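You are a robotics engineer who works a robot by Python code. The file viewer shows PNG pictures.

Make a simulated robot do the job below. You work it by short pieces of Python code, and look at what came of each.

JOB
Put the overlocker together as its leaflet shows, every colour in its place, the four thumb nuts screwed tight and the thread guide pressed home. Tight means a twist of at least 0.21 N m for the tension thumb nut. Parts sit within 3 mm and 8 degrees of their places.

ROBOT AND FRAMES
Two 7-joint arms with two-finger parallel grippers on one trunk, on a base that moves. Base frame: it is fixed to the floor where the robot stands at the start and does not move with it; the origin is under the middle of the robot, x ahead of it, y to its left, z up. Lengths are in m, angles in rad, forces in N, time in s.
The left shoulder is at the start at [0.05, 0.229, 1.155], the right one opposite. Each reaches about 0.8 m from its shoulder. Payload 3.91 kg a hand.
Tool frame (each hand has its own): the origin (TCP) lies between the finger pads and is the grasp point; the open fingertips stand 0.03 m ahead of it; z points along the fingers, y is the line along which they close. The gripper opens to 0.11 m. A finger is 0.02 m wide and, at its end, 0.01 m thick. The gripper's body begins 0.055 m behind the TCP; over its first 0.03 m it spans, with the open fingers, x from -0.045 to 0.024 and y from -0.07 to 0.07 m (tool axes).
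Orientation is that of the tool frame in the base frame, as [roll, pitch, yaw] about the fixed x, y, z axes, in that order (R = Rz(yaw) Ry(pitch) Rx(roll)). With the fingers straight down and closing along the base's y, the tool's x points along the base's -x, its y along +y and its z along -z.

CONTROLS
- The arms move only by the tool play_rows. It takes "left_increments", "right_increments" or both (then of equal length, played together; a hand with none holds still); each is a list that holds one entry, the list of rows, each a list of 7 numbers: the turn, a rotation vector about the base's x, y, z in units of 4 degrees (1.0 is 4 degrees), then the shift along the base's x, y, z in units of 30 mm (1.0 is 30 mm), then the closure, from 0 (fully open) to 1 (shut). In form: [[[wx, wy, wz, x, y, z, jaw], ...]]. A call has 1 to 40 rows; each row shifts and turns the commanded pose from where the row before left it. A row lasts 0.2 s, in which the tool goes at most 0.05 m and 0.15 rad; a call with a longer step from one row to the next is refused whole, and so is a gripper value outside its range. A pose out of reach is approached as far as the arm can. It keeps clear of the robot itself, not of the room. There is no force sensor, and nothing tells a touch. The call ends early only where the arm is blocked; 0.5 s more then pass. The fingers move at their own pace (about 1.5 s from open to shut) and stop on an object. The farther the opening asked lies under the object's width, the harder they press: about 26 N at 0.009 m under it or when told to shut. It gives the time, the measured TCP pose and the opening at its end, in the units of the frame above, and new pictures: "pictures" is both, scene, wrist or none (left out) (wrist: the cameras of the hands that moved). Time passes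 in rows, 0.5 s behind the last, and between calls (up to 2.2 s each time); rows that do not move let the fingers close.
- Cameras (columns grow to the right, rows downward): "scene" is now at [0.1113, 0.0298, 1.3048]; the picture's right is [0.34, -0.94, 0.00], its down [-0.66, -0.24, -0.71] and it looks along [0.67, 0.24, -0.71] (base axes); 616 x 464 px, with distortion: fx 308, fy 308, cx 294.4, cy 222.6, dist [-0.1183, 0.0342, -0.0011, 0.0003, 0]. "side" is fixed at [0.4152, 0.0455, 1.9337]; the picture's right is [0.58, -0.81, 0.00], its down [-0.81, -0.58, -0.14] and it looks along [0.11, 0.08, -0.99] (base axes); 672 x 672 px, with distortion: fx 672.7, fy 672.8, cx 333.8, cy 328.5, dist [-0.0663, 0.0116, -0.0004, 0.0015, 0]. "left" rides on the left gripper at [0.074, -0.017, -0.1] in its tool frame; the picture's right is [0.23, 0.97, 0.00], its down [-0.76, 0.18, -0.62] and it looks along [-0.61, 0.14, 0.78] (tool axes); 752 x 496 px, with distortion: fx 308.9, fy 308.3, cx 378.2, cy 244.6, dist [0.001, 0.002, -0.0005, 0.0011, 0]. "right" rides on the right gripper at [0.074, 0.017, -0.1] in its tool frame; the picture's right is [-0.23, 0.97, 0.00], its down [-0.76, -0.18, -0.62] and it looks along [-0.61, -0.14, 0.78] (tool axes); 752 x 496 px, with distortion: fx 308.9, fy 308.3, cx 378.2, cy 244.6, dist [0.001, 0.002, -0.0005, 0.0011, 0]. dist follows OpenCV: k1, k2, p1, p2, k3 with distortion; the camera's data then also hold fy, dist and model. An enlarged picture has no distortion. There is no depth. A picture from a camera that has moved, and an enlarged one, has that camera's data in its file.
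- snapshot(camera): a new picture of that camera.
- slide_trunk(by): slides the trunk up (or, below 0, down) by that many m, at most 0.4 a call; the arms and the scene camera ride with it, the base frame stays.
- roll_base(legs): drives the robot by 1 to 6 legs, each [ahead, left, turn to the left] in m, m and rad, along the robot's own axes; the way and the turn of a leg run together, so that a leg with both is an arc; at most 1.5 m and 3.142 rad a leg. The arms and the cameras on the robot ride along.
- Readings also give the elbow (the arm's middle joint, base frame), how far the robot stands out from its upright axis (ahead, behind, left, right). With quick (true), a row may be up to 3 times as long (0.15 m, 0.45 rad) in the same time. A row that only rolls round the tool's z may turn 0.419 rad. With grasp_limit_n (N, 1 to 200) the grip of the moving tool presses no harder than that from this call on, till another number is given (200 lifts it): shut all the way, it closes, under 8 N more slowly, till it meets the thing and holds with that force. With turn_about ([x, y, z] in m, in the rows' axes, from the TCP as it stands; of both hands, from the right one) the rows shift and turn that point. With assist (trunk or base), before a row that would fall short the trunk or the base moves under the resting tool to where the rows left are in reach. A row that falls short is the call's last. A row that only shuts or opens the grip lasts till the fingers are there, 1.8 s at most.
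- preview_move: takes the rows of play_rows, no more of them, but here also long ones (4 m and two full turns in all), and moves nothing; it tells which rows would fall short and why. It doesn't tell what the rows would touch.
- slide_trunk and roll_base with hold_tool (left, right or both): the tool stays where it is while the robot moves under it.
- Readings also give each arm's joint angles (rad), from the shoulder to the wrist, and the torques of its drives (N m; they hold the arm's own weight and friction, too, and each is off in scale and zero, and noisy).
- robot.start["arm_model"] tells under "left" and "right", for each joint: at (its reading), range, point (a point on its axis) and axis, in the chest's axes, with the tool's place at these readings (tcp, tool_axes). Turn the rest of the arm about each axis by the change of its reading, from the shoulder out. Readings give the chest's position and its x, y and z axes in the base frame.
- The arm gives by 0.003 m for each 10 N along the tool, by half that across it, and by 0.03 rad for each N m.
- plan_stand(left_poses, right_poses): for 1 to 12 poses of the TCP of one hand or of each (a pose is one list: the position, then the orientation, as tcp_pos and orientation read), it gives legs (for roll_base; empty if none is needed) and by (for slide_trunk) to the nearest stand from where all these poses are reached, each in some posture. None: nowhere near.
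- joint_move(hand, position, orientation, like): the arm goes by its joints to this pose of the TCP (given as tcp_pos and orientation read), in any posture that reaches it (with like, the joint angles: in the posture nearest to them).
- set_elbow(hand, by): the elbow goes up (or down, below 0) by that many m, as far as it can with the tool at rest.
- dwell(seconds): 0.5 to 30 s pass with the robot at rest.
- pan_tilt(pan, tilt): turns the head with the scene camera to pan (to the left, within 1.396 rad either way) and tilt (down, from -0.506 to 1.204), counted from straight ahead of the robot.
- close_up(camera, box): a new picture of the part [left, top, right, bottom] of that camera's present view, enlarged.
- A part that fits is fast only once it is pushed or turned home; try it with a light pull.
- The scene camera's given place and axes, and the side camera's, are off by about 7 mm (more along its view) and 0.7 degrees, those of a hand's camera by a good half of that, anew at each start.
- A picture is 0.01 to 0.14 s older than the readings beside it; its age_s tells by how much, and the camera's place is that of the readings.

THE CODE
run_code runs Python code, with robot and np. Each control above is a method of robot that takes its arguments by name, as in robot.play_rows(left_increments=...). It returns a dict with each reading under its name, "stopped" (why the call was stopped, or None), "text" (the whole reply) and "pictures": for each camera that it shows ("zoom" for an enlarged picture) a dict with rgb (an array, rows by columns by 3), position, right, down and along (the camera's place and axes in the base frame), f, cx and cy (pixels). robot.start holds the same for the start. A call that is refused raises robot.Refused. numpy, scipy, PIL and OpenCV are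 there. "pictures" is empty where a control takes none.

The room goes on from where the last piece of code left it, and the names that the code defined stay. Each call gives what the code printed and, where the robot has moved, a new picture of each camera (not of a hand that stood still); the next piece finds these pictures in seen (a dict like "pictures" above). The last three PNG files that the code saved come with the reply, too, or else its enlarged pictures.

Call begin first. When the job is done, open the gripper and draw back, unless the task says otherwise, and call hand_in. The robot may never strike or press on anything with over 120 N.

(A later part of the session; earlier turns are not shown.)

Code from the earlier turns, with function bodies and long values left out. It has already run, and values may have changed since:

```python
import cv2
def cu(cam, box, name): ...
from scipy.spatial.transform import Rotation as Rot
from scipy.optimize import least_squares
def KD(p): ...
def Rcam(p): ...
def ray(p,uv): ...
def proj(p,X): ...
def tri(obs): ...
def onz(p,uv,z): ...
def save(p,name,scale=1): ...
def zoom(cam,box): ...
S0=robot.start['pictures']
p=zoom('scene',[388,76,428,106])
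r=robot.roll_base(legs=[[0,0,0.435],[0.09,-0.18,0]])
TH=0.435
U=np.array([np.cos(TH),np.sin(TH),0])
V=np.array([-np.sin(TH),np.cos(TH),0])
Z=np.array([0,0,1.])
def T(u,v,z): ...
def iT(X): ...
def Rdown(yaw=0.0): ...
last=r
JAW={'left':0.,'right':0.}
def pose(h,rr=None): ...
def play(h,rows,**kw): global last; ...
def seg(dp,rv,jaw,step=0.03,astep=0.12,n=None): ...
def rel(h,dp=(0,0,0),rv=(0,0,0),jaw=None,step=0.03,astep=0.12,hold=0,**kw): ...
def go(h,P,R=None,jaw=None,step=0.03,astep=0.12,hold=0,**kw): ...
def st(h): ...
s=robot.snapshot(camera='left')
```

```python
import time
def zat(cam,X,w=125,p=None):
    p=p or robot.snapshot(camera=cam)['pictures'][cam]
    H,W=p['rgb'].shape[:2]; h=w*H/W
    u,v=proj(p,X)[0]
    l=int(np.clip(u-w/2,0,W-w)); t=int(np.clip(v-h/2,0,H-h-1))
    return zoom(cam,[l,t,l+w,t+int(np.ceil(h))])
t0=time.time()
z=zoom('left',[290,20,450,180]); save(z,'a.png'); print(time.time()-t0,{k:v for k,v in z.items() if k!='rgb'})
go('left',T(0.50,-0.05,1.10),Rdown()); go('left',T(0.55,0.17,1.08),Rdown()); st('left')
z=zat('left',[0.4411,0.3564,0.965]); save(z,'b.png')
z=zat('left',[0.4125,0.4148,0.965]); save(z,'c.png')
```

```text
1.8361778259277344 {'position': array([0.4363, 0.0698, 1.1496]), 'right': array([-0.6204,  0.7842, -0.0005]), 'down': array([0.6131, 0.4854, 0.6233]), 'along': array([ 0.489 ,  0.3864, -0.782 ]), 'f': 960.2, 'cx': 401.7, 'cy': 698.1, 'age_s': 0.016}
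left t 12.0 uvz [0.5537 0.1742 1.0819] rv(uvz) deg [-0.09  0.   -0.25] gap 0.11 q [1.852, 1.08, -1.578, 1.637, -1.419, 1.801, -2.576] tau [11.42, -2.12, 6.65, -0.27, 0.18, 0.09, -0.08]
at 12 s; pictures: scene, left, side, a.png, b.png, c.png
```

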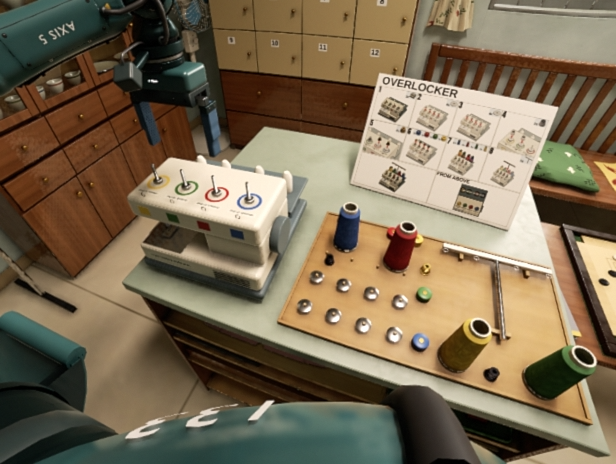

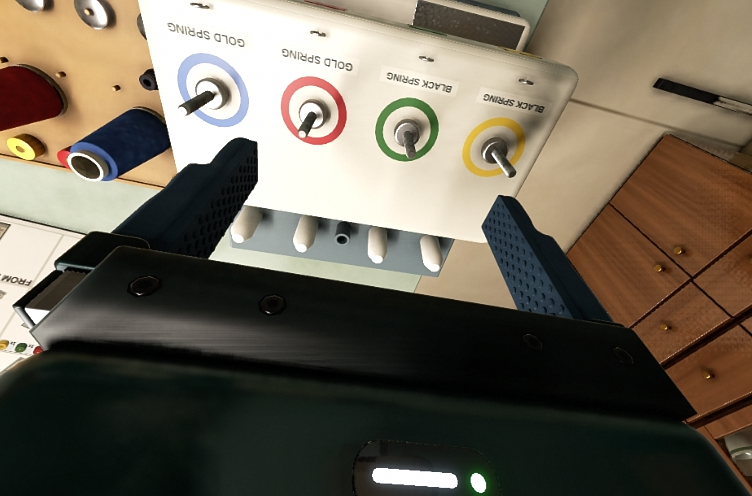

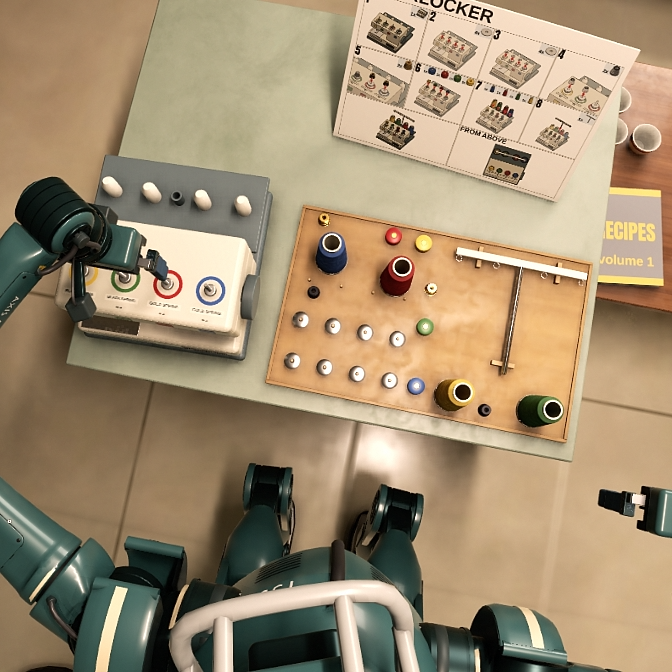

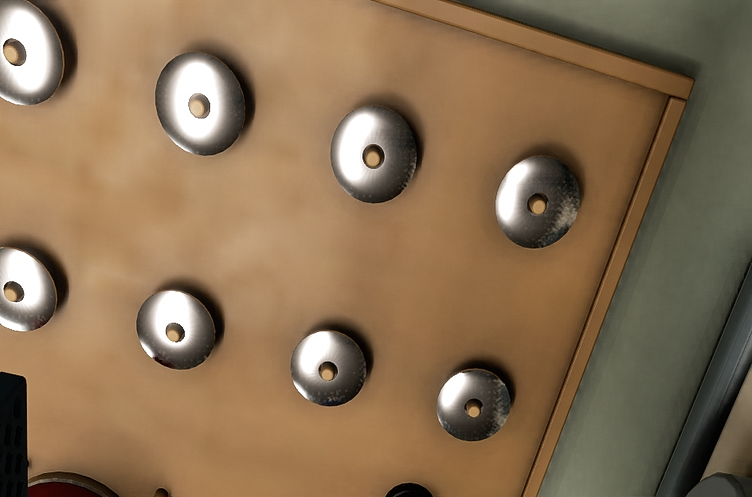

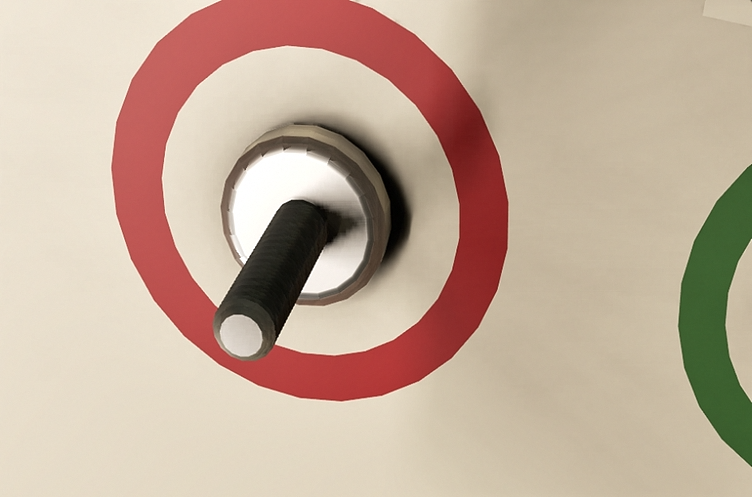

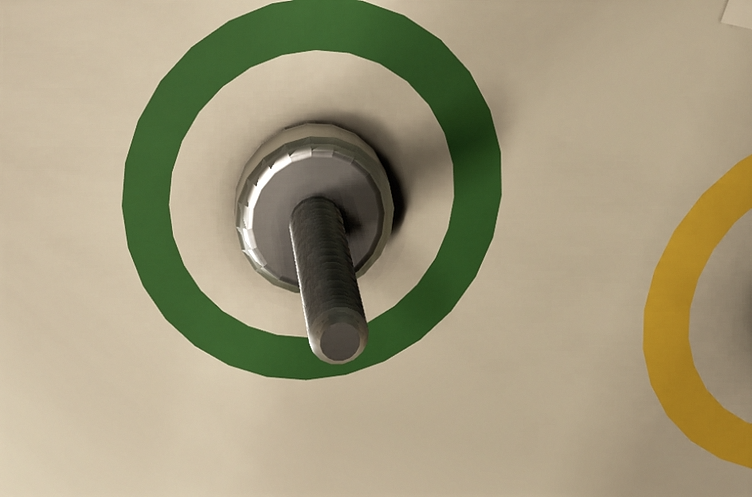

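```python
from scipy.ndimage import map_coordinates, gaussian_filter
def dwell(s=0.5):
    global last
    last=robot.dwell(seconds=s); return last
def snap(cam): return robot.snapshot(camera=cam)['pictures'][cam]
def rays(p,uv):
    K,D=KD(p)
    n=cv2.undistortPoints(np.asarray(uv,float).reshape(-1,1,2),K,D)[:,0]
    return np.c_[n,np.ones(len(n))]
def ring_masks(rgb):
    hsv=cv2.cvtColor(rgb,cv2.COLOR_RGB2HSV).astype(int); H,S,Vv=hsv[...,0],hsv[...,1],hsv[...,2]
    return {'y':(H>15)&(H<32)&(S>125)&(Vv>110),'g':(H>38)&(H<85)&(S>60)&(Vv>35),'r':((H<6)|(H>170))&(S>105)&(Vv>70),'b':(H>98)&(H<130)&(S>45)&(Vv>70)}
p=snap('left')
m=ring_masks(p['rgb']); vis=p['rgb'].copy()
for k,c in zip('ygrb',[(255,255,0),(0,255,0),(255,0,0),(0,0,255)]): vis[m[k]]=c
save(vis,'a.png')
for i in range(4):
    dwell(1.0); st('left'); print('   chest',last['chest position'],last['robot x, y, heading'])
    p=snap('left'); m=ring_masks(p['rgb']); ys,xs=np.nonzero(m['g'][80:180,360:450]); print('   green centroid',xs.mean(),ys.mean(), p['position'])
for d in [(0.01,0,0),(-0.01,0,0),(0,0.01,0),(0,-0.01,0)]:
    rel('left',T(*d)); st('left'); print('   chest',last['chest position'],last['robot x, y, heading'])
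    p=snap('left'); m=ring_masks(p['rgb']); ys,xs=np.nonzero(m['g'][60:190,340:470]); print('   green centroid',xs.mean()-20,ys.mean()-20, p['position'])
```

```text
left t 13.0 uvz [0.5524 0.1738 1.0816] rv(uvz) deg [-0.21  0.   -0.02] gap 0.11 q [1.852, 1.08, -1.578, 1.637, -1.417, 1.801, -2.573] tau [11.93, -2.47, 6.14, -0.77, 0.09, 0.11, -0.1]
   chest [0.1587, -0.1237, 1.1551] [0.1594, -0.1197, 0.436]
   green centroid 47.608762490392 48.028439661798615 [0.3695 0.3452 1.1813]
left t 14.0 uvz [0.5525 0.1738 1.0816] rv(uvz) deg [-0.21  0.   -0.02] gap 0.11 q [1.852, 1.08, -1.578, 1.637, -1.417, 1.801, -2.573] tau [11.2, -2.16, 6.12, -0.57, 0.11, 0.11, -0.13]
   chest [0.1587, -0.1237, 1.1551] [0.1594, -0.1197, 0.436]
   green centroid 47.69953775038521 47.8713405238829 [0.3696 0.3452 1.1813]
left t 15.0 uvz [0.5524 0.1738 1.0816] rv(uvz) deg [-0.21  0.   -0.02] gap 0.11 q [1.852, 1.08, -1.578, 1.637, -1.417, 1.801, -2.573] tau [11.66, -2.11, 6.22, -0.46, 0.14, 0.13, -0.1]
   chest [0.1587, -0.1237, 1.1551] [0.1594, -0.1197, 0.436]
   green centroid 47.81475787855496 47.887778631821675 [0.3696 0.3452 1.1813]
left t 16.0 uvz [0.5524 0.1738 1.0816] rv(uvz) deg [-0.21  0.   -0.02] gap 0.11 q [1.852, 1.08, -1.578, 1.637, -1.417, 1.801, -2.573] tau [11.62, -2.1, 5.94, -0.34, 0.14, 0.16, -0.18]
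   chest [0.1587, -0.1237, 1.1551] [0.1594, -0.1197, 0.436]
   green centroid 47.75096079938509 47.96156802459647 [0.3696 0.3452 1.1813]
left t 16.5 uvz [0.5653 0.1735 1.08  ] rv(uvz) deg [-0.21  0.06 -0.02] gap 0.11 q [1.843, 1.047, -1.578, 1.587, -1.426, 1.796, -2.594] tau [11.8, -1.91, 6.47, -0.1, 0.05, 0.18, -0.14]
   chest [0.1589, -0.1237, 1.1551] [0.1595, -0.1197, 0.436]
   green centroid 53.10480054090601 31.58079783637593 [0.3803 0.3501 1.1795]
left t 17.1 uvz [0.5533 0.1737 1.0801] rv(uvz) deg [-0.09 -0.11 -0.02] gap 0.11 q [1.845, 1.082, -1.573, 1.642, -1.421, 1.799, -2.571] tau [11.18, -1.94, 6.38, -0.05, 0.15, 0.05, -0.17]
   chest [0.1583, -0.1238, 1.1551] [0.1594, -0.1197, 0.436]
   green centroid 47.76434583014537 48.56541698546289 [0.3682 0.345  1.1798]
left t 17.8 uvz [0.5515 0.1849 1.0804] rv(uvz) deg [-0.21  0.   -0.02] gap 0.11 q [1.843, 1.1, -1.569, 1.628, -1.428, 1.806, -2.602] tau [11.24, -2.42, 6.4, -0.23, 0.09, 0.11, -0.12]
   chest [0.1588, -0.1238, 1.1551] [0.1594, -0.1197, 0.436]
   green centroid 32.01954887218045 46.347368421052636 [0.3622 0.3541 1.1803]
left t 18.4 uvz [0.552  0.1746 1.0798] rv(uvz) deg [-0.09  0.   -0.02] gap 0.11 q [1.841, 1.086, -1.566, 1.646, -1.422, 1.803, -2.569] tau [11.09, -1.94, 6.3, -0.18, 0.14, 0.15, -0.18]
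   chest [0.1587, -0.1237, 1.1551] [0.1594, -0.1197, 0.436]
   green centroid 46.89851678376269 49.88602654176425 [0.3662 0.3444 1.1798]
at 18 s; pictures: scene, side, a.png
```

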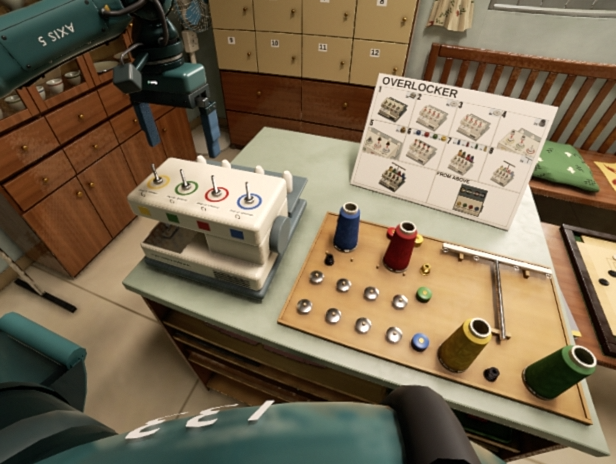

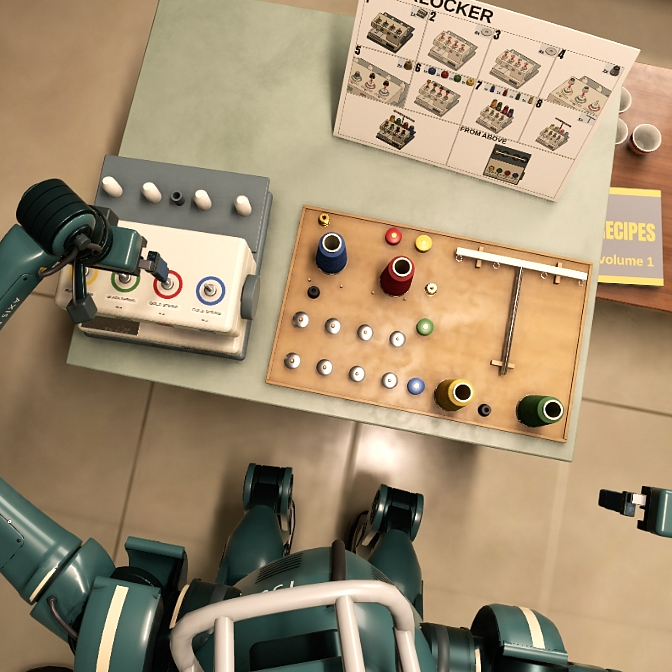

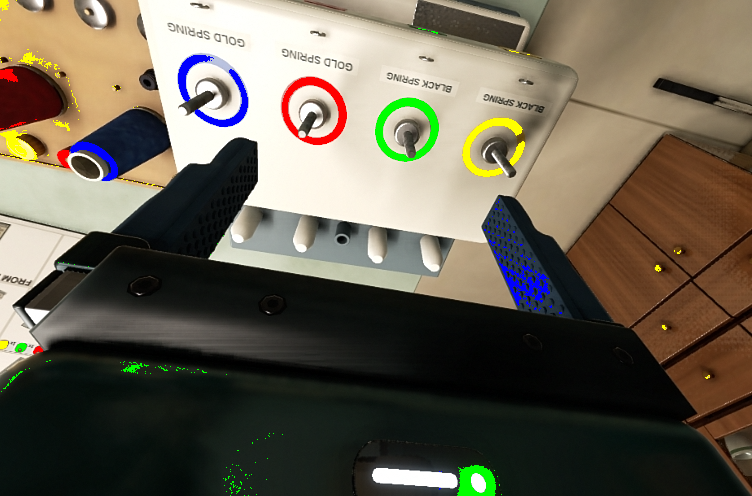

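```python
SP=0.065; RO,RI=0.022,0.0168
# ring frame: axes (u,v,z) of machine, origin midway between rings on top face
RC={'y':np.array([0,1.5*SP,0]),'g':np.array([0,0.5*SP,0]),'r':np.array([0,-0.5*SP,0]),'b':np.array([0,-1.5*SP,0])}
RM=np.stack([U,V,Z],1); OM=T(0.55,0.17,0.955)
def pj(p,Rc,tc,X):  # Rc,tc camera pose in the frame of X
    K,D=KD(p); Xc=(np.atleast_2d(X)-tc)@Rc
    return cv2.projectPoints(Xc,np.zeros(3),np.zeros(3),K,D)[0][:,0]
def circ(C,r,n=72,a0=0,a1=2*np.pi):
    a=np.linspace(a0,a1,n,endpoint=False); return C+r*np.c_[np.cos(a),np.sin(a),0*a]
def edges(img,P,N,w,sign=0,thr=0.0,sig=0.7):
    # img HxWxC float; P pts; N unit normals; returns pts, strength
    s=np.arange(-w-1,w+1.01,0.5)
    X=P[:,None,:]+s[None,:,None]*N[:,None,:]
    prof=np.stack([map_coordinates(img[...,c],[X[...,1],X[...,0]],order=1,mode='nearest') for c in range(img.shape[2])],-1)
    g=gaussian_filter(prof,(0,sig*2,0),order=(0,1,0),mode='nearest')*2
    G=np.linalg.norm(g,axis=2) if sign==0 else sign*g[...,0]
    G[:,:2]=-9;G[:,-2:]=-9
    i=np.clip(G.argmax(1),3,len(s)-4); k=np.arange(len(P))
    a,b,c=G[k,i-1],G[k,i],G[k,i+1]
    den=a-2*b+c; off=np.where(den<-1e-9,0.5*(a-c)/np.minimum(den,-1e-9),0)
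    d=s[i]+np.clip(off,-1,1)*0.5
    Q=P+d[:,None]*N
    ok=(b>thr)&(b>=a)&(b>=c)&(Q[:,0]>2)&(Q[:,1]>2)&(Q[:,0]<img.shape[1]-3)&(Q[:,1]<img.shape[0]-3)
    return Q,ok,b
def colchan(rgb,k):
    f=rgb.astype(float); R,G,B=f[...,0],f[...,1],f[...,2]; s=R+G+B+30
    return {'y':(R+G-2*B)/s*0.7,'g':(2*G-R-B)/s,'r':(2*R-G-B)/s,'b':(2*B-R-G)/s*1.5}[k]
def lum(rgb): return rgb.astype(float)@np.array([.3,.59,.11])/255
def ring_edges(p,Rc,tc,w):
    out=[]
    f=p['rgb'].astype(float)/255
    for k in 'ygrb':
        ch=colchan(p['rgb'],k)
        chn=f[...,2:3] if k in 'yr' else f[...,0:1]
        for r,sg,j in ((RO,1,0),(RI,-1,1)):
            X=circ(RC[k],r); 
            if ((X-tc)@Rc)[:,2].min()<0.03: continue
            P=pj(p,Rc,tc,X); P2=pj(p,Rc,tc,circ(RC[k],r+0.0005))
            Tn=np.roll(P,-1,0)-np.roll(P,1,0); N=np.c_[Tn[:,1],-Tn[:,0]]; N/=np.linalg.norm(N,axis=1)[:,None]; N*=np.sign(((P2-P)*N).sum(1))[:,None]
            Q,ok,b=edges(chn,P,N,w,sign=sg,thr=0.02)
            px=np.linalg.norm(P2-P,axis=1)/0.5  # px per mm
            ins=Q-sg*N*px[:,None]*2.0; outs=Q+sg*N*px[:,None]*2.0
            ci=map_coordinates(ch,[ins[:,1],ins[:,0]],order=1,mode='nearest'); co=map_coordinates(ch,[outs[:,1],outs[:,0]],order=1,mode='nearest')
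            lo=map_coordinates(chn[...,0],[outs[:,1],outs[:,0]],order=1,mode='nearest')
            ok&=(ci-co>0.10)&(lo>0.33)
            if ok.sum()>3: out.append((k,j,rays(p,Q[ok])))
    return out
def ring_res(E,Rc,tc,ro=None,ri=None,sp=None):
    res=[]
    for k,j,n in E:
        d=n@Rc.T; X=tc+d*(-tc[2]/d[:,2])[:,None]
        c=RC[k]*((sp or SP)/SP)
        res.append(np.linalg.norm(X-c,axis=1)-((ro or RO) if j==0 else (ri or RI)))
    return np.concatenate(res)*1000
def upd(Rc,tc,x): return Rot.from_rotvec(x[:3]).as_matrix()@Rc, tc+x[3:6]
def ring_init(p,Rc,tc,rng=0.016):
    best=None; sc=np.zeros((33,33)); ds=np.linspace(-rng,rng,33)
    for k in 'ygrb':
        ch=colchan(p['rgb'],k)
        for r,wt in(((RO+RI)/2,1),(RO+0.003,-.5),(RI-0.003,-.5)):
            X=circ(RC[k],r,24)
            XX=(X[None,None]+np.stack(np.meshgrid(ds,ds,[0],indexing='ij'),-1)[:,:,0][:,:,None,:]).reshape(-1,3)
            P=pj(p,Rc,tc,XX)
            sc+=wt*np.clip(map_coordinates(ch,[P[:,1],P[:,0]],order=1,cval=0),-0.3,0.4).reshape(33,33,-1).mean(2)
    i,j=np.unravel_index(sc.argmax(),sc.shape); return tc-np.array([ds[i],ds[j],0])
def ring_pose(p,Rc=None,tc=None,init=True,prior=(0.02,0.01)):
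    if Rc is None: Rc=RM.T@Rcam(p); tc=RM.T@(p['position']-OM)
    if init: tc=ring_init(p,Rc,tc)
    R0,t0=Rc.copy(),tc.copy()
    ppm=p['f']/np.linalg.norm(tc-np.array([0,tc[1],0]))/1000
    for wmm in (3.5,2.0,1.0):
        E=ring_edges(p,Rc,tc,max(2,wmm*ppm))
        def f(x):
            R1,t1=upd(Rc,tc,x)
            return np.r_[ring_res(E,R1,t1),0.3*Rot.from_matrix(R1@R0.T).as_rotvec()/prior[0],0.3*(t1-t0)/prior[1]]
        s=least_squares(f,np.zeros(6),loss='soft_l1',f_scale=0.15,x_scale=[.01]*3+[.002]*3)
        Rc,tc=upd(Rc,tc,s.x)
    return Rc,tc,E,ring_res(E,Rc,tc)
def draw(p,ptsl,name,scale=1):
    im=cv2.resize(p['rgb'],None,fx=scale,fy=scale,interpolation=cv2.INTER_CUBIC) if scale!=1 else p['rgb'].copy()
    cols=[(255,0,255),(0,255,255),(0,255,0),(255,128,0),(255,0,0),(0,0,255)]
    for i,P in enumerate(ptsl):
        for q in np.atleast_2d(P):
            if np.all(np.abs(q)<5000): cv2.circle(im,(int(((q[0]+.5)*scale-.5)*16),int(((q[1]+.5)*scale-.5)*16)),14,cols[i%6],-1,cv2.LINE_AA,4)
    save(im,name)
p=snap('left'); z=zoom('left',[160,0,560,264])
for q in (p,z):
    Rc,tc,E,res=ring_pose(q)
    print(tc, np.degrees(Rot.from_matrix(Rc@(RM.T@Rcam(q)).T).as_rotvec()), len(res), res.std())
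    print([(k,j,len(n),round(float(np.median(ring_res([(k,j,n)],Rc,tc))),3)) for k,j,n in E])
draw(z,[pj(z,np.eye(3),np.zeros(3),n) for k,j,n in E],'a.png',2)
```

```text
[-0.0692 -0.0014  0.2191] [ 0.0716  0.0625 -1.7784] 537 0.12177152577450945
[('y', 0, 64, 0.149), ('y', 1, 62, -0.083), ('g', 0, 69, 0.112), ('g', 1, 67, -0.075), ('r', 0, 71, 0.085), ('r', 1, 67, -0.035), ('b', 0, 69, -0.001), ('b', 1, 68, 0.005)]
[-0.0681 -0.0015  0.2194] [ 0.0505  0.3493 -1.7826] 519 0.15594758282813811
[('y', 0, 59, 0.158), ('y', 1, 51, -0.153), ('g', 0, 69, 0.151), ('g', 1, 67, -0.124), ('r', 0, 70, 0.158), ('r', 1, 67, -0.124), ('b', 0, 68, 0.16), ('b', 1, 68, -0.117)]
at 18 s; pictures: a.png
```

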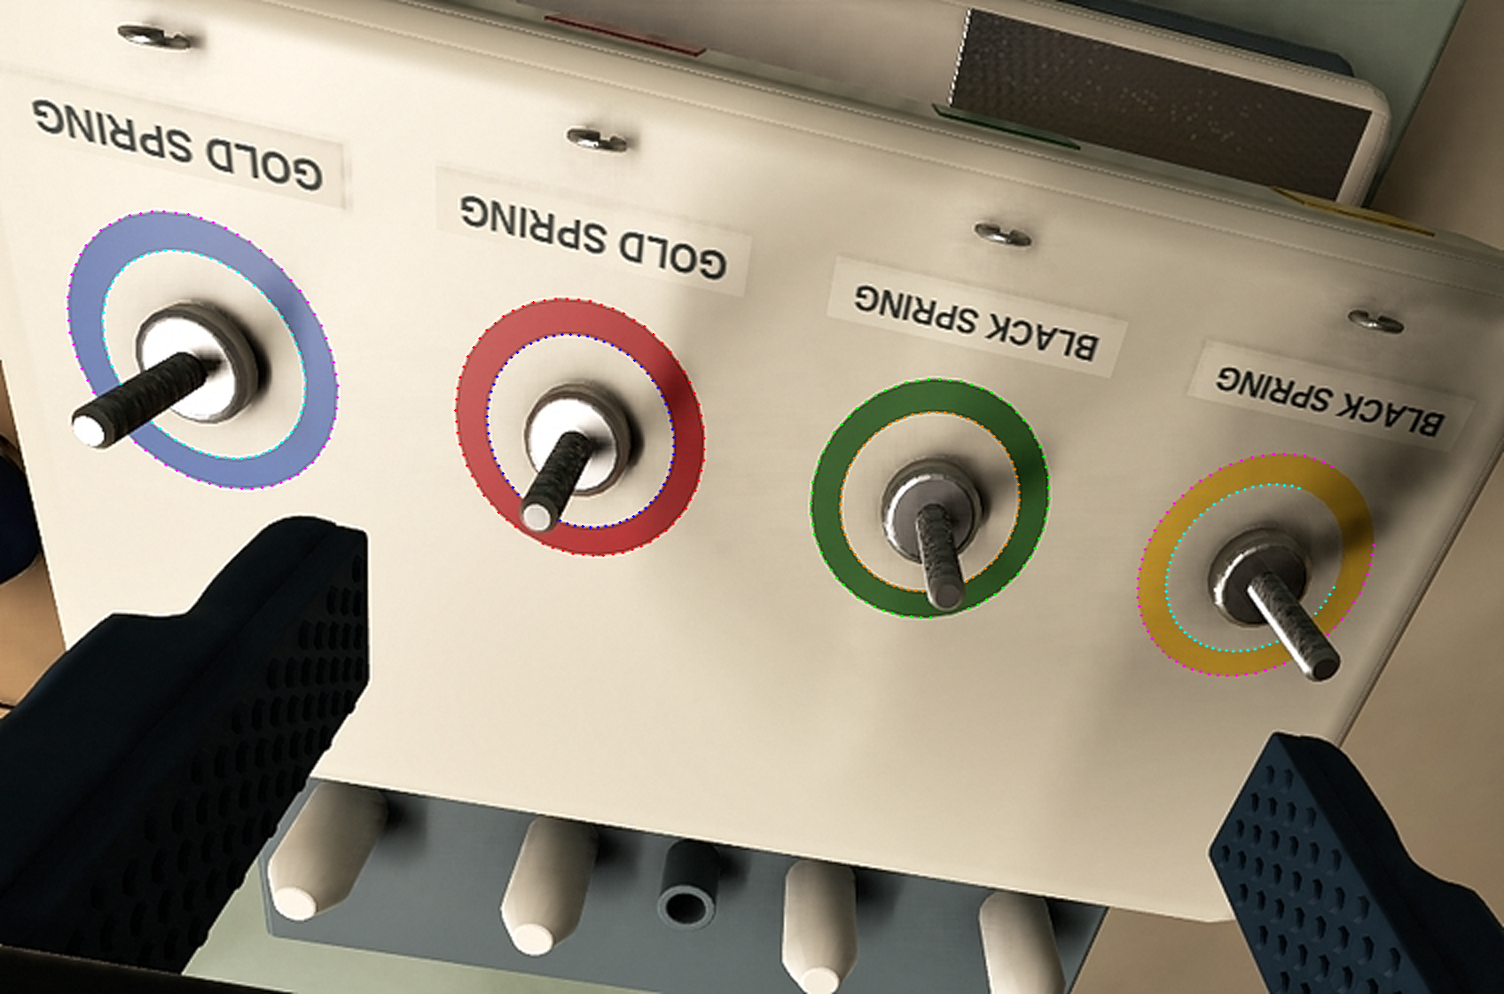

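```python
RO,RI=0.02216,0.01668
def Rt(yaw=0,ru=0,rv=0): # degrees; tilt about table u, v axes after yaw
    return Rot.from_rotvec(np.radians(ru)*U+np.radians(rv)*V).as_matrix()@Rdown(np.radians(yaw))
def ringbox(p,pts=None,m=18):
    X=np.concatenate([circ(RC[k],RO+0.004,16) for k in 'ygrb'])@RM.T+OM if pts is None else pts
    ok=((X-p['position'])@Rcam(p))[:,2]>0.02
    P=proj(p,X[ok]); l,t=P.min(0)-m; r_,b=P.max(0)+m
    return [max(0,l),max(0,t),min(751,r_),min(400,b)]
CAL=[]
def calview():
    dwell(0.5)
    p=snap('left'); z=zoom('left',ringbox(p))
    Rc,tc,E,res=ring_pose(z)
    CAL.append(dict(pic=z,Rc=Rc,tc=tc,E=E,pose=pose('left'),q=last['left_joint angles'],chest=(last['chest position'],last['chest axes'])))
    print(len(CAL),'tc',tc,'n',len(res),'sd',res.std().round(3),'q7',last['left_joint angles'][6],'d',iT(z['position']-(OM+RM@tc)),np.degrees(Rot.from_matrix(RM@Rc@Rcam(z).T).as_rotvec()).round(2))
poses=[(0.55,0.17,1.07,0,0,0),(0.52,0.12,1.07,0,0,0),(0.52,0.21,1.12,0,0,0),(0.56,0.17,1.08,0,0,-15),(0.50,0.17,1.09,0,0,15),(0.53,0.15,1.10,0,18,0),(0.53,0.19,1.10,0,-15,0),
(0.53,0.17,1.10,40,0,0),(0.55,0.15,1.12,80,0,0),(0.55,0.15,1.10,130,0,0),(0.58,0.17,1.09,175,0,0),(0.55,0.14,1.12,100,10,0),(0.54,0.14,1.09,25,0,0),(0.54,0.12,1.09,-20,0,0)]
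for u,v,zz,yw,ru,rv in poses:
    go('left',T(u,v,zz),Rt(yw,ru,rv),astep=0.14); calview()
ims=[cv2.resize(c['pic']['rgb'],(376,248)) for c in CAL]+[np.zeros((248,376,3),np.uint8)]*2
save(np.vstack([np.hstack(ims[i*4:i*4+4]) for i in range(4)]),'a.png')
```

```text
1 tc [-0.0714 -0.0054  0.2091] n 510 sd 0.055 q7 -2.555 d [-0.0013 -0.0112  0.0065] [ 0.19  0.02 -1.68]
2 tc [-0.1052 -0.0579  0.2095] n 477 sd 0.054 q7 -2.346 d [-0.0004 -0.0114  0.0067] [ 0.22 -0.05 -1.7 ]
3 tc [-0.0972  0.0379  0.2577] n 539 sd 0.049 q7 -2.639 d [-0.003  -0.0119  0.0051] [ 0.04 -0.06 -1.69]
4 tc [-0.0858 -0.0054  0.1976] n 485 sd 0.048 q7 -2.503 d [-0.0006 -0.0114  0.0053] [ 0.06 -0.11 -1.72]
5 tc [-0.0941 -0.0049  0.2449] n 446 sd 0.051 q7 -2.501 d [-0.0011 -0.0122  0.0074] [ 0.16 -0.06 -1.76]
6 tc [-0.0919 -0.0559  0.229 ] n 524 sd 0.053 q7 -2.386 d [ 0.0015 -0.0112  0.006 ] [ 0.1  -0.12 -1.91]
7 tc [-0.0922  0.0408  0.2375] n 519 sd 0.06 q7 -2.684 d [-0.0026 -0.0106  0.006 ] [ 0.13 -0.17 -1.54]
8 tc [-0.0648 -0.0485  0.2397] n 477 sd 0.077 q7 -1.838 d [ 0.0003 -0.0129  0.0059] [ 0.22  0.17 -1.76]
9 tc [-0.0031 -0.0822  0.2598] n 333 sd 0.054 q7 -1.14 d [ 0.0063 -0.0121  0.0068] [ 0.42  0.24 -1.69]
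10 tc [ 0.0525 -0.0561  0.2389] n 449 sd 0.049 q7 -0.26 d [ 0.009  -0.0098  0.0055] [ 0.27  0.04 -1.8 ]
11 tc [0.0987 0.015  0.2293] n 504 sd 0.05 q7 0.398 d [ 0.008  -0.0049  0.0062] [-0.    0.17 -1.78]
12 tc [ 0.0217 -0.1047  0.2448] n 373 sd 0.055 q7 -0.712 d [ 0.0082 -0.011   0.007 ] [ 0.45  0.26 -1.75]
13 tc [-0.0678 -0.0649  0.2298] n 504 sd 0.05 q7 -2.039 d [ 0.0007 -0.0116  0.006 ] [ 0.37  0.14 -1.66]
14 tc [-0.0864 -0.0313  0.2291] n 535 sd 0.051 q7 -2.756 d [-0.0016 -0.0096  0.0059] [-0.03 -0.24 -1.67]
at 46 s; pictures: scene, left, side, a.png
```

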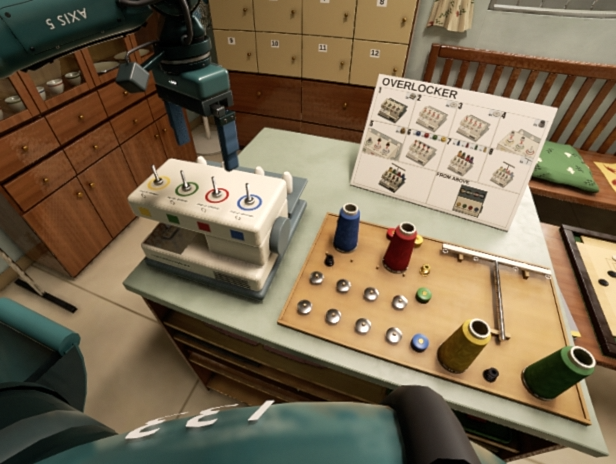

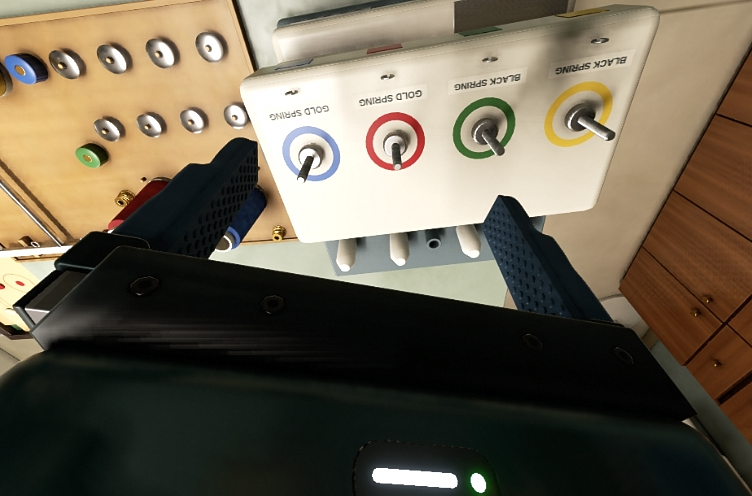

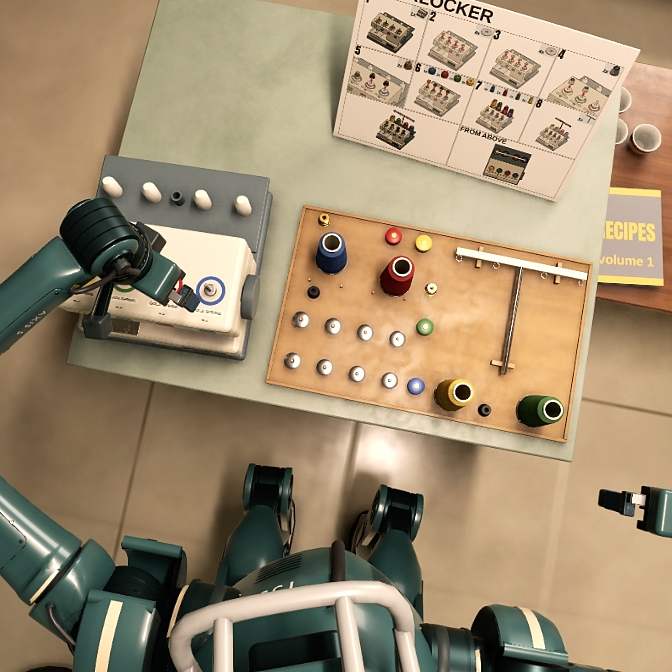

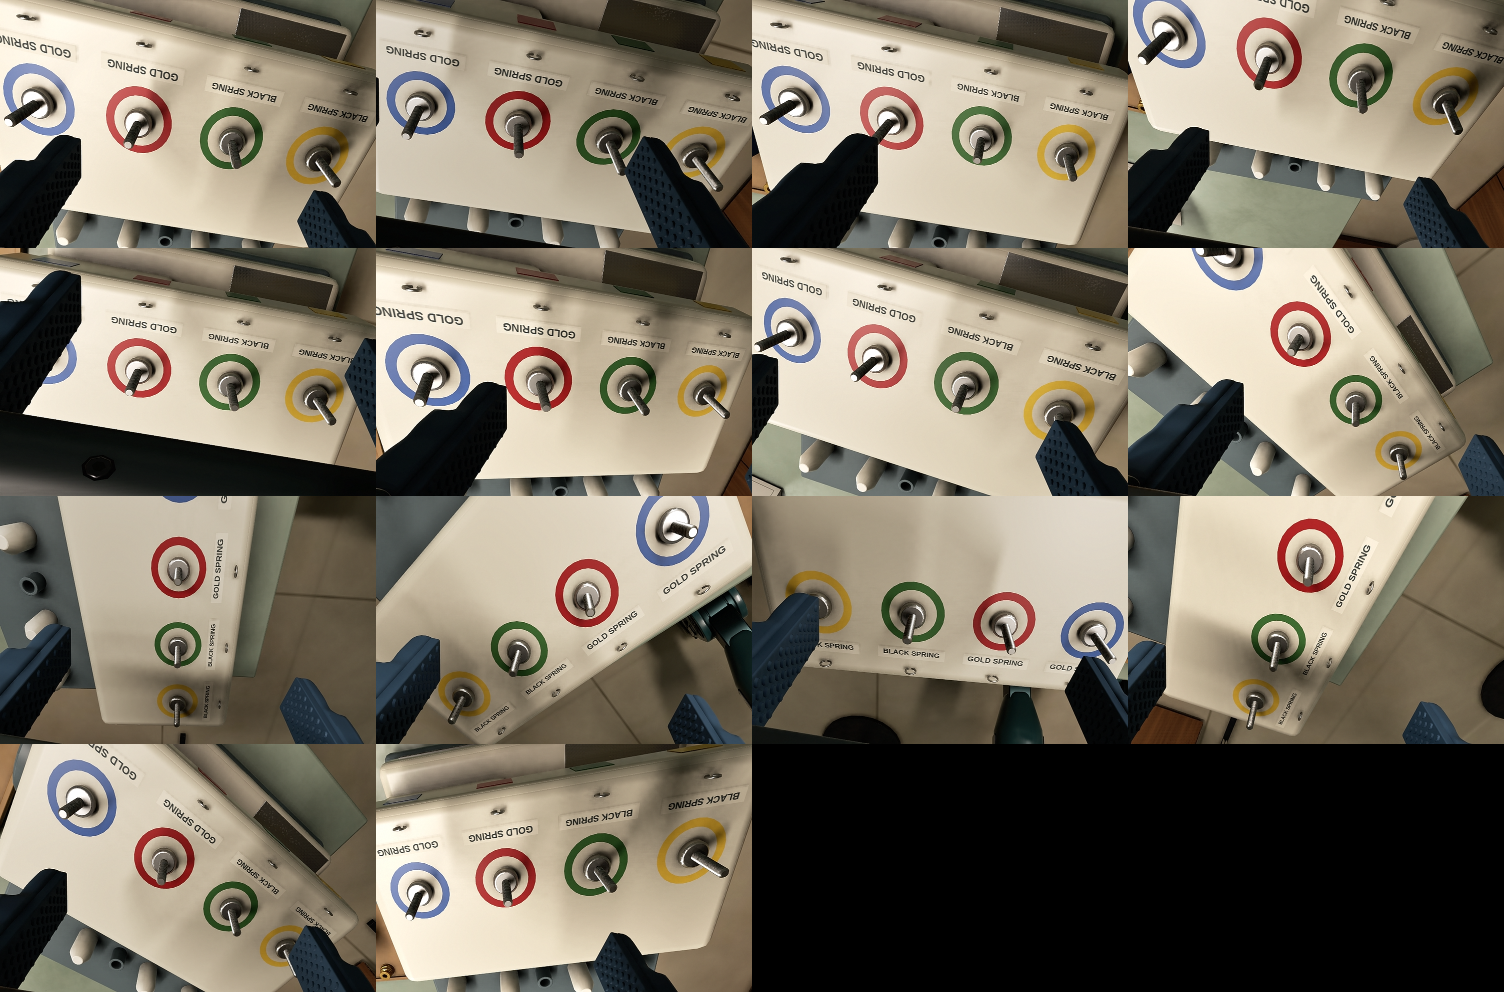

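```python
def avgR(Rs): return Rot.from_matrix(np.array(Rs)).mean().as_matrix()
RHE0=avgR([c['pose'][1].T@Rcam(c['pic']) for c in CAL]); THE0=np.mean([c['pose'][1].T@(c['pic']['position']-c['pose'][0]) for c in CAL],0)
print('nominal',THE0, np.std([c['pose'][1].T@(c['pic']['position']-c['pose'][0]) for c in CAL],0)); print(RHE0.T)
RT=np.stack([U,V,Z],1)
def unpack(x):
    return Rot.from_rotvec(x[:3]).as_matrix()@RHE0, THE0+x[3:6], Rot.from_rotvec(x[6:9]).as_matrix()@RT, T(0.55,0.17,0.955)+x[9:12], 1+x[12]
def fhe(x,raw=False,fix=True):
    Rh,th,Rm,om,s=unpack(x); out=[]
    for c in CAL:
        P,R=c['pose']
        Rcw=Rm@c['Rc']; tcw=om+Rm@c['tc']*s
        Rt_=Rcw@Rh.T; Pt=tcw-Rt_@th
        out.append(np.r_[iT(Pt-P)/0.0008, iT(Rot.from_matrix(Rt_@R.T).as_rotvec())/0.002])
    out=np.array(out)
    if raw: return out*np.array([.8]*3+[np.degrees(0.002)]*3)
    return np.r_[out.ravel(),x[6:8]/0.002,x[3:6]/0.005,x[:3]/0.008,x[12]/(1e-5 if fix else 0.05)]
for fix in (False,True):
    s=least_squares(lambda x:fhe(x,fix=fix),np.zeros(13),x_scale=0.001)
    cov=np.linalg.inv(s.jac.T@s.jac); print('x',s.x); print('sd',np.sqrt(np.diag(cov))); print(s.cost)
    if not fix: print(fhe(s.x,True).round(2)); xfree=s.x
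Rh,th,Rm,om,sc_=unpack(s.x); print(th, iT(om))
```

```text
nominal [ 0.0735 -0.0171 -0.1002] [0.0006 0.0012 0.0006]
[[ 0.2272  0.9738  0.0004]
 [-0.762   0.178  -0.6226]
 [-0.6063  0.1412  0.7826]]
x [ 0.0003 -0.0033 -0.0038 -0.0061  0.0006 -0.0007 -0.0019 -0.0018  0.0339  0.0065 -0.0066  0.0109 -0.0172]
sd [0.0007 0.0007 0.003  0.0006 0.0004 0.0015 0.0006 0.0006 0.003  0.0003 0.0003 0.0017 0.0064]
32.37252661391895
[[ 0.   -0.41 -0.05  0.01  0.04 -0.15]
 [ 0.41  0.45  0.29 -0.09 -0.02  0.01]
 [ 0.72  0.87 -0.21 -0.21  0.08 -0.  ]
 [ 0.45  0.7  -0.51 -0.05 -0.08  0.02]
 [ 0.28 -0.46 -0.17  0.12  0.02 -0.02]
 [-0.64 -0.29 -0.08 -0.06  0.04 -0.06]
 [-0.08 -0.19 -0.34 -0.02 -0.07  0.19]
 [-0.27  0.36  0.67  0.13  0.27  0.  ]
 [ 1.02 -0.4   0.02  0.23 -0.06  0.06]
 [ 0.74 -0.05 -0.42  0.03 -0.23  0.03]
 [-0.68  0.05  0.08 -0.16 -0.21 -0.03]
 [-0.72 -0.01 -0.12  0.24  0.08  0.06]
 [-0.87 -0.04 -0.08  0.13  0.17  0.06]
 [-0.36 -0.57  0.92 -0.15  0.02 -0.15]]
x [ 0.0003 -0.0033 -0.0038 -0.0046  0.0003 -0.0022 -0.0019 -0.0018  0.0339  0.0066 -0.0066  0.0084 -0.    ]
sd [0.0007 0.0007 0.003  0.0003 0.0004 0.0014 0.0006 0.0006 0.003  0.0003 0.0003 0.0014 0.    ]
36.01536417505628
[ 0.0688 -0.0169 -0.1024] [0.5532 0.1612 0.9634]
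at 46 s; pictures: none, as the robot has not moved
```

```python
k_=0.064/SP; SP=0.064; RO*=k_; RI*=k_
RC={'y':np.array([0,1.5*SP,0]),'g':np.array([0,0.5*SP,0]),'r':np.array([0,-0.5*SP,0]),'b':np.array([0,-1.5*SP,0])}
for c in CAL: c['tc']=c['tc']*k_
s=least_squares(lambda x:fhe(x,fix=True),np.zeros(13),x_scale=0.001)
RHE,THE,RM,OM,_=unpack(s.x); print(THE,iT(OM),s.x)
yawM=s.x[8]; RM=Rot.from_rotvec([0,0,yawM]).as_matrix()@RT
HE={'left':(RHE,THE)}
def campose(h='left',rr=None):
    P,R=pose(h,rr); Rh,th=HE[h]; return R@Rh, P+R@th
def withpose(p,Rc,tc):
    q=dict(p); q.update(position=tc,right=Rc[:,0],down=Rc[:,1],along=Rc[:,2]); return q
def crop(p,X,half=60,scale=3):
    u,v=proj(p,X)[0]; 
    M=np.array([[scale,0,-(u-half)*scale],[0,scale,-(v-half)*scale]],float)
    q=dict(p); q['rgb']=cv2.warpAffine(p['rgb'],M,(int(2*half*scale),int(2*half*scale)),flags=cv2.INTER_CUBIC)
    q['f']=p['f']*scale; q['fy']=p.get('fy',p['f'])*scale; q['cx']=(p['cx']-(u-half))*scale; q['cy']=(p['cy']-(v-half))*scale
    return q
def overlay(p,Xs,cols=None,rad=0.9):
    im=p['rgb'].copy(); cols=cols or [(255,0,255),(0,255,255),(0,255,0),(255,128,0),(255,0,0),(0,0,255)]
    for i,X in enumerate(Xs):
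        for q in proj(p,X):
            if np.all(np.abs(q)<5000): cv2.circle(im,(int(q[0]*16),int(q[1]*16)),int(rad*16),cols[i%len(cols)],-1,cv2.LINE_AA,4)
    return im
def grid(ims,n):
    h=max(i.shape[0] for i in ims); w=max(i.shape[1] for i in ims)
    ims=[np.pad(i,((0,h-i.shape[0]),(0,w-i.shape[1]),(0,0))) for i in ims]
    while len(ims)%n: ims.append(np.zeros_like(ims[0]))
    return np.vstack([np.hstack(ims[i:i+n]) for i in range(0,len(ims),n)])
ims=[]
for i,k in [(1,'y'),(5,'b'),(10,'b'),(8,'g'),(13,'y'),(0,'r')]:
    c=CAL[i]; q=crop(withpose(c['pic'],c['Rc'],c['tc']),RC[k]+[0,0,0.022],62,4)
    ims.append(overlay(q,[circ(RC[k]+[0,0,0.042],0.002,16),circ(RC[k]+[0,0,0.041],0.003,16),circ(RC[k]+[0,0,0.007],0.009,24),circ(RC[k]+[0,0,0.0],0.009,24)],rad=1.3))
save(grid(ims,3),'a.png')
```

```text
[ 0.0675 -0.0166 -0.1011] [0.5531 0.1613 0.9657] [ 0.0003 -0.0033 -0.0038 -0.0059  0.0005 -0.0009 -0.0019 -0.0018  0.0339  0.0065 -0.0066  0.0107 -0.    ]
at 46 s; pictures: a.png
```

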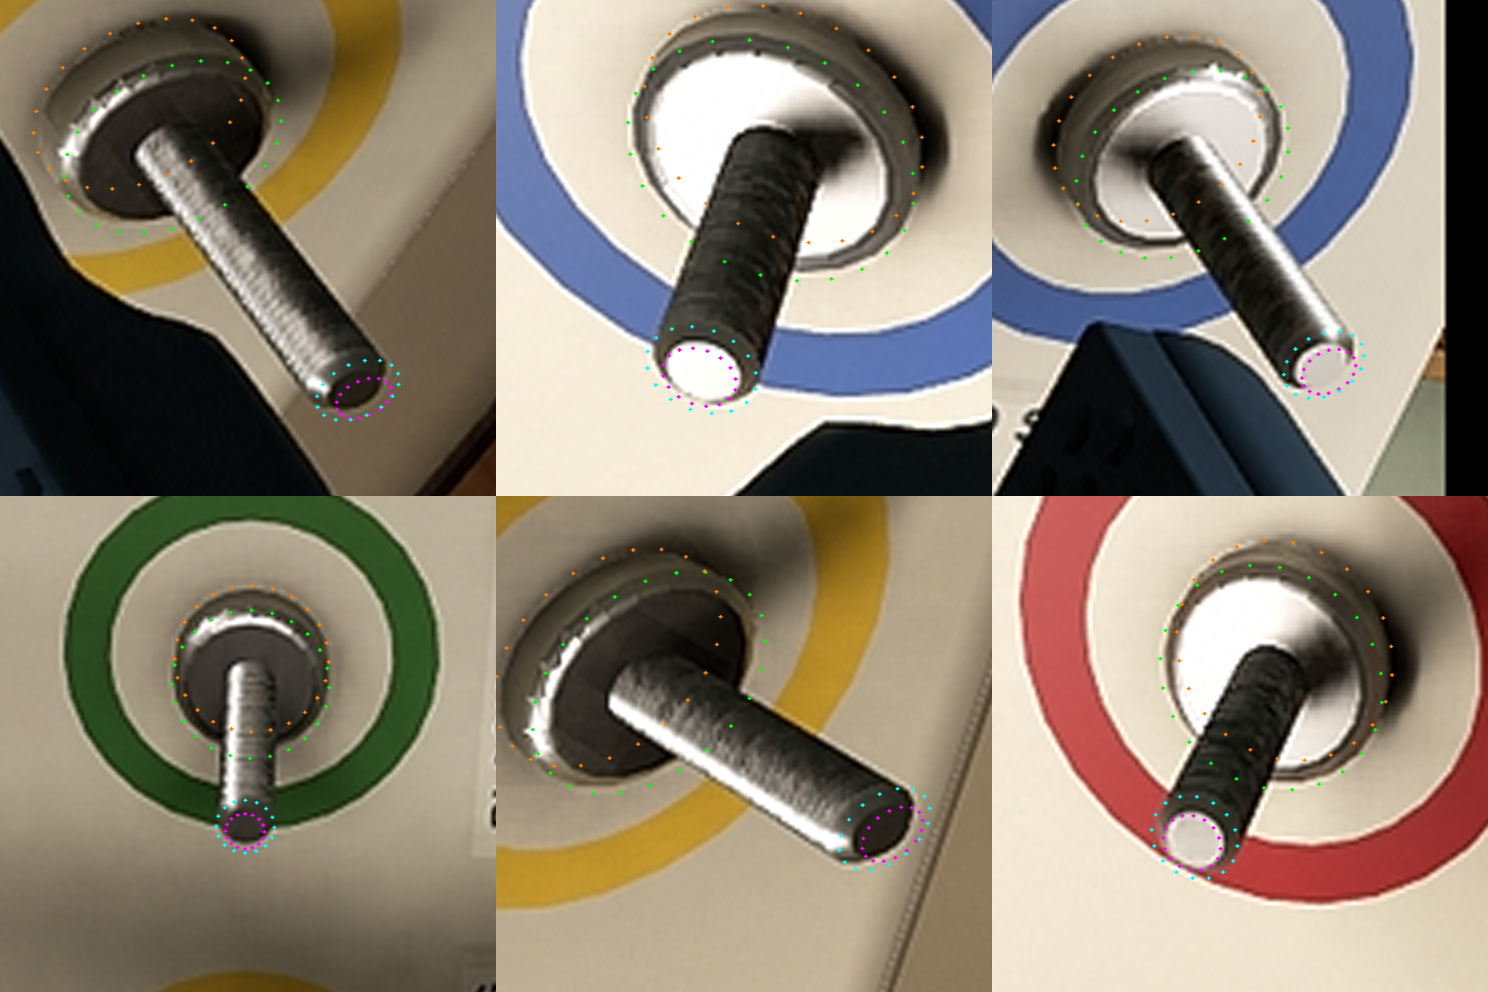

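```python
CAL_L=CAL; OM_L=OM.copy()
go('left',T(0.46,0.15,1.17),Rt(0)); st('left')
last=robot.roll_base(legs=[[0.01,0.32,0]]); dwell(1.0)
print(last['text']); print(iT(last['chest position']))
st('left'); st('right')
go('right',T(0.50,-0.10,1.12),Rt(0)); st('right')
def prev(h,P,R):
    p,R0=pose(h); rows=seg(P-p,Rot.from_matrix(R@R0.T).as_rotvec(),JAW[h],0.045,0.14)
    return robot.preview_move(**{h+'_increments':[[[float(x) for x in r_] for r_ in rows]]})['text']
for P in [T(0.55,0.26,1.04),T(0.70,0.28,1.0),T(0.72,-0.05,0.83),T(0.72,-0.22,0.83),T(0.46,-0.39,0.83),T(0.47,-0.47,0.90),T(0.48,-0.06,0.82)]:
    print(iT(P),prev('right',P,Rt(0)))
```

```text
left t 47.4 uvz [0.4593 0.1519 1.172 ] rv(uvz) deg [ 0.03 -0.34  0.21] gap 0.11 q [2.236, 1.176, -1.681, 1.883, -1.157, 1.96, -2.367] tau [8.42, -5.14, 5.24, -1.95, 0.22, 0.22, -0.19]
time: 52.0
left_tcp_pos: [0.2206, 0.6368, 1.1706]
left_orientation: [3.14, 0.002, -2.704]
left_finger_gap: 0.11
left_joint angles: [2.236, 1.176, -1.681, 1.883, -1.157, 1.962, -2.37]
left_joint torques: [8.75, -4.78, 5.29, -2.05, 0.1, 0.12, -0.13]
left_elbow: [-0.0473, 0.7077, 1.2378]
right_tcp_pos: [0.4306, -0.0286, 1.1443]
right_orientation: [-3.141, 0.002, -2.701]
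right_finger_gap: 0.1101
right_joint angles: [2.941, 1.47, -2.304, 2.178, -1.089, 2.014, -2.368]
right_joint torques: [5.13, -9.58, 3.64, -1.69, 0.36, -0.11, -0.14]
right_elbow: [0.3193, -0.2711, 1.2]
trunk travel left (down, up): [-0.375, 0.128]
robot x, y, heading: [0.0274, 0.1815, 0.439]
stands out: [0.416, 0.295, 0.572, 0.601]
chest position: [0.0271, 0.1798, 1.1554]
chest axes: [[0.9044, 0.4268, 0.0], [-0.4268, 0.9044, 0.0], [0.0, 0.0, 1.0]]
head pan, tilt: [0.349, 0.784]
[0.1003 0.1516 1.1554]
left t 52.0 uvz [0.4684 0.4845 1.1706] rv(uvz) deg [ 0.09 -0.11  0.15] gap 0.11 q [2.236, 1.176, -1.681, 1.883, -1.157, 1.962, -2.37] tau [8.75, -4.78, 5.29, -2.05, 0.1, 0.12, -0.13]
right t 52.0 uvz [ 0.3784 -0.2074  1.1443] rv(uvz) deg [-0.03 -0.11  0.32] gap 0.1101 q [2.941, 1.47, -2.304, 2.178, -1.089, 2.014, -2.368] tau [5.13, -9.58, 3.64, -1.69, 0.36, -0.11, -0.14]
right t 53.6 uvz [ 0.5008 -0.0994  1.1197] rv(uvz) deg [-0.03 -0.    0.32] gap 0.1101 q [2.402, 0.939, -2.098, 1.922, -1.079, 1.588, -2.279] tau [10.79, -4.55, 4.75, -1.92, 0.2, -0.18, -0.07]
[0.55 0.26 1.04] every row is in reach
[0.7  0.28 1.  ] right hand would fall short: row 9, 10 (row 9: joint 2 at its end (1 is at the shoulder); short by 0.009 m and 0.0 rad; no clear posture reaches the last pose from here; it does with the base 0.071 m ahead and 0.071 to the left; it does with the tool turned by [0.489, -0.175, 0.0] rad about the base axes; with assist the robot looks for a place from which the rows are in reach)
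[ 0.72 -0.05  0.83] every row is in reach
[ 0.72 -0.22  0.83] right hand would fall short: row 9 (row 9: joint 7 at its end (1 is at the shoulder); short by 0.019 m and 0.0 rad; another posture of the arm reaches the last pose; with assist the robot looks for a place from which the rows are in reach)
[ 0.46 -0.39  0.83] right hand would fall short: row 10 (row 10: joint 3, 7 at its end (1 is at the shoulder); short by 0.022 m and 0.017 rad; another posture of the arm reaches the last pose; with assist the robot looks for a place from which the rows are in reach)
[ 0.47 -0.47  0.9 ] right hand would fall short: row 8, 9, 10 (row 8: joint 7 at its end (1 is at the shoulder); short by 0.031 m and 0.0 rad; another posture of the arm reaches the last pose; with assist the robot looks for a place from which the rows are in reach)
[ 0.48 -0.06  0.82] every row is in reach
at 54 s; pictures: scene, right, left, side
```

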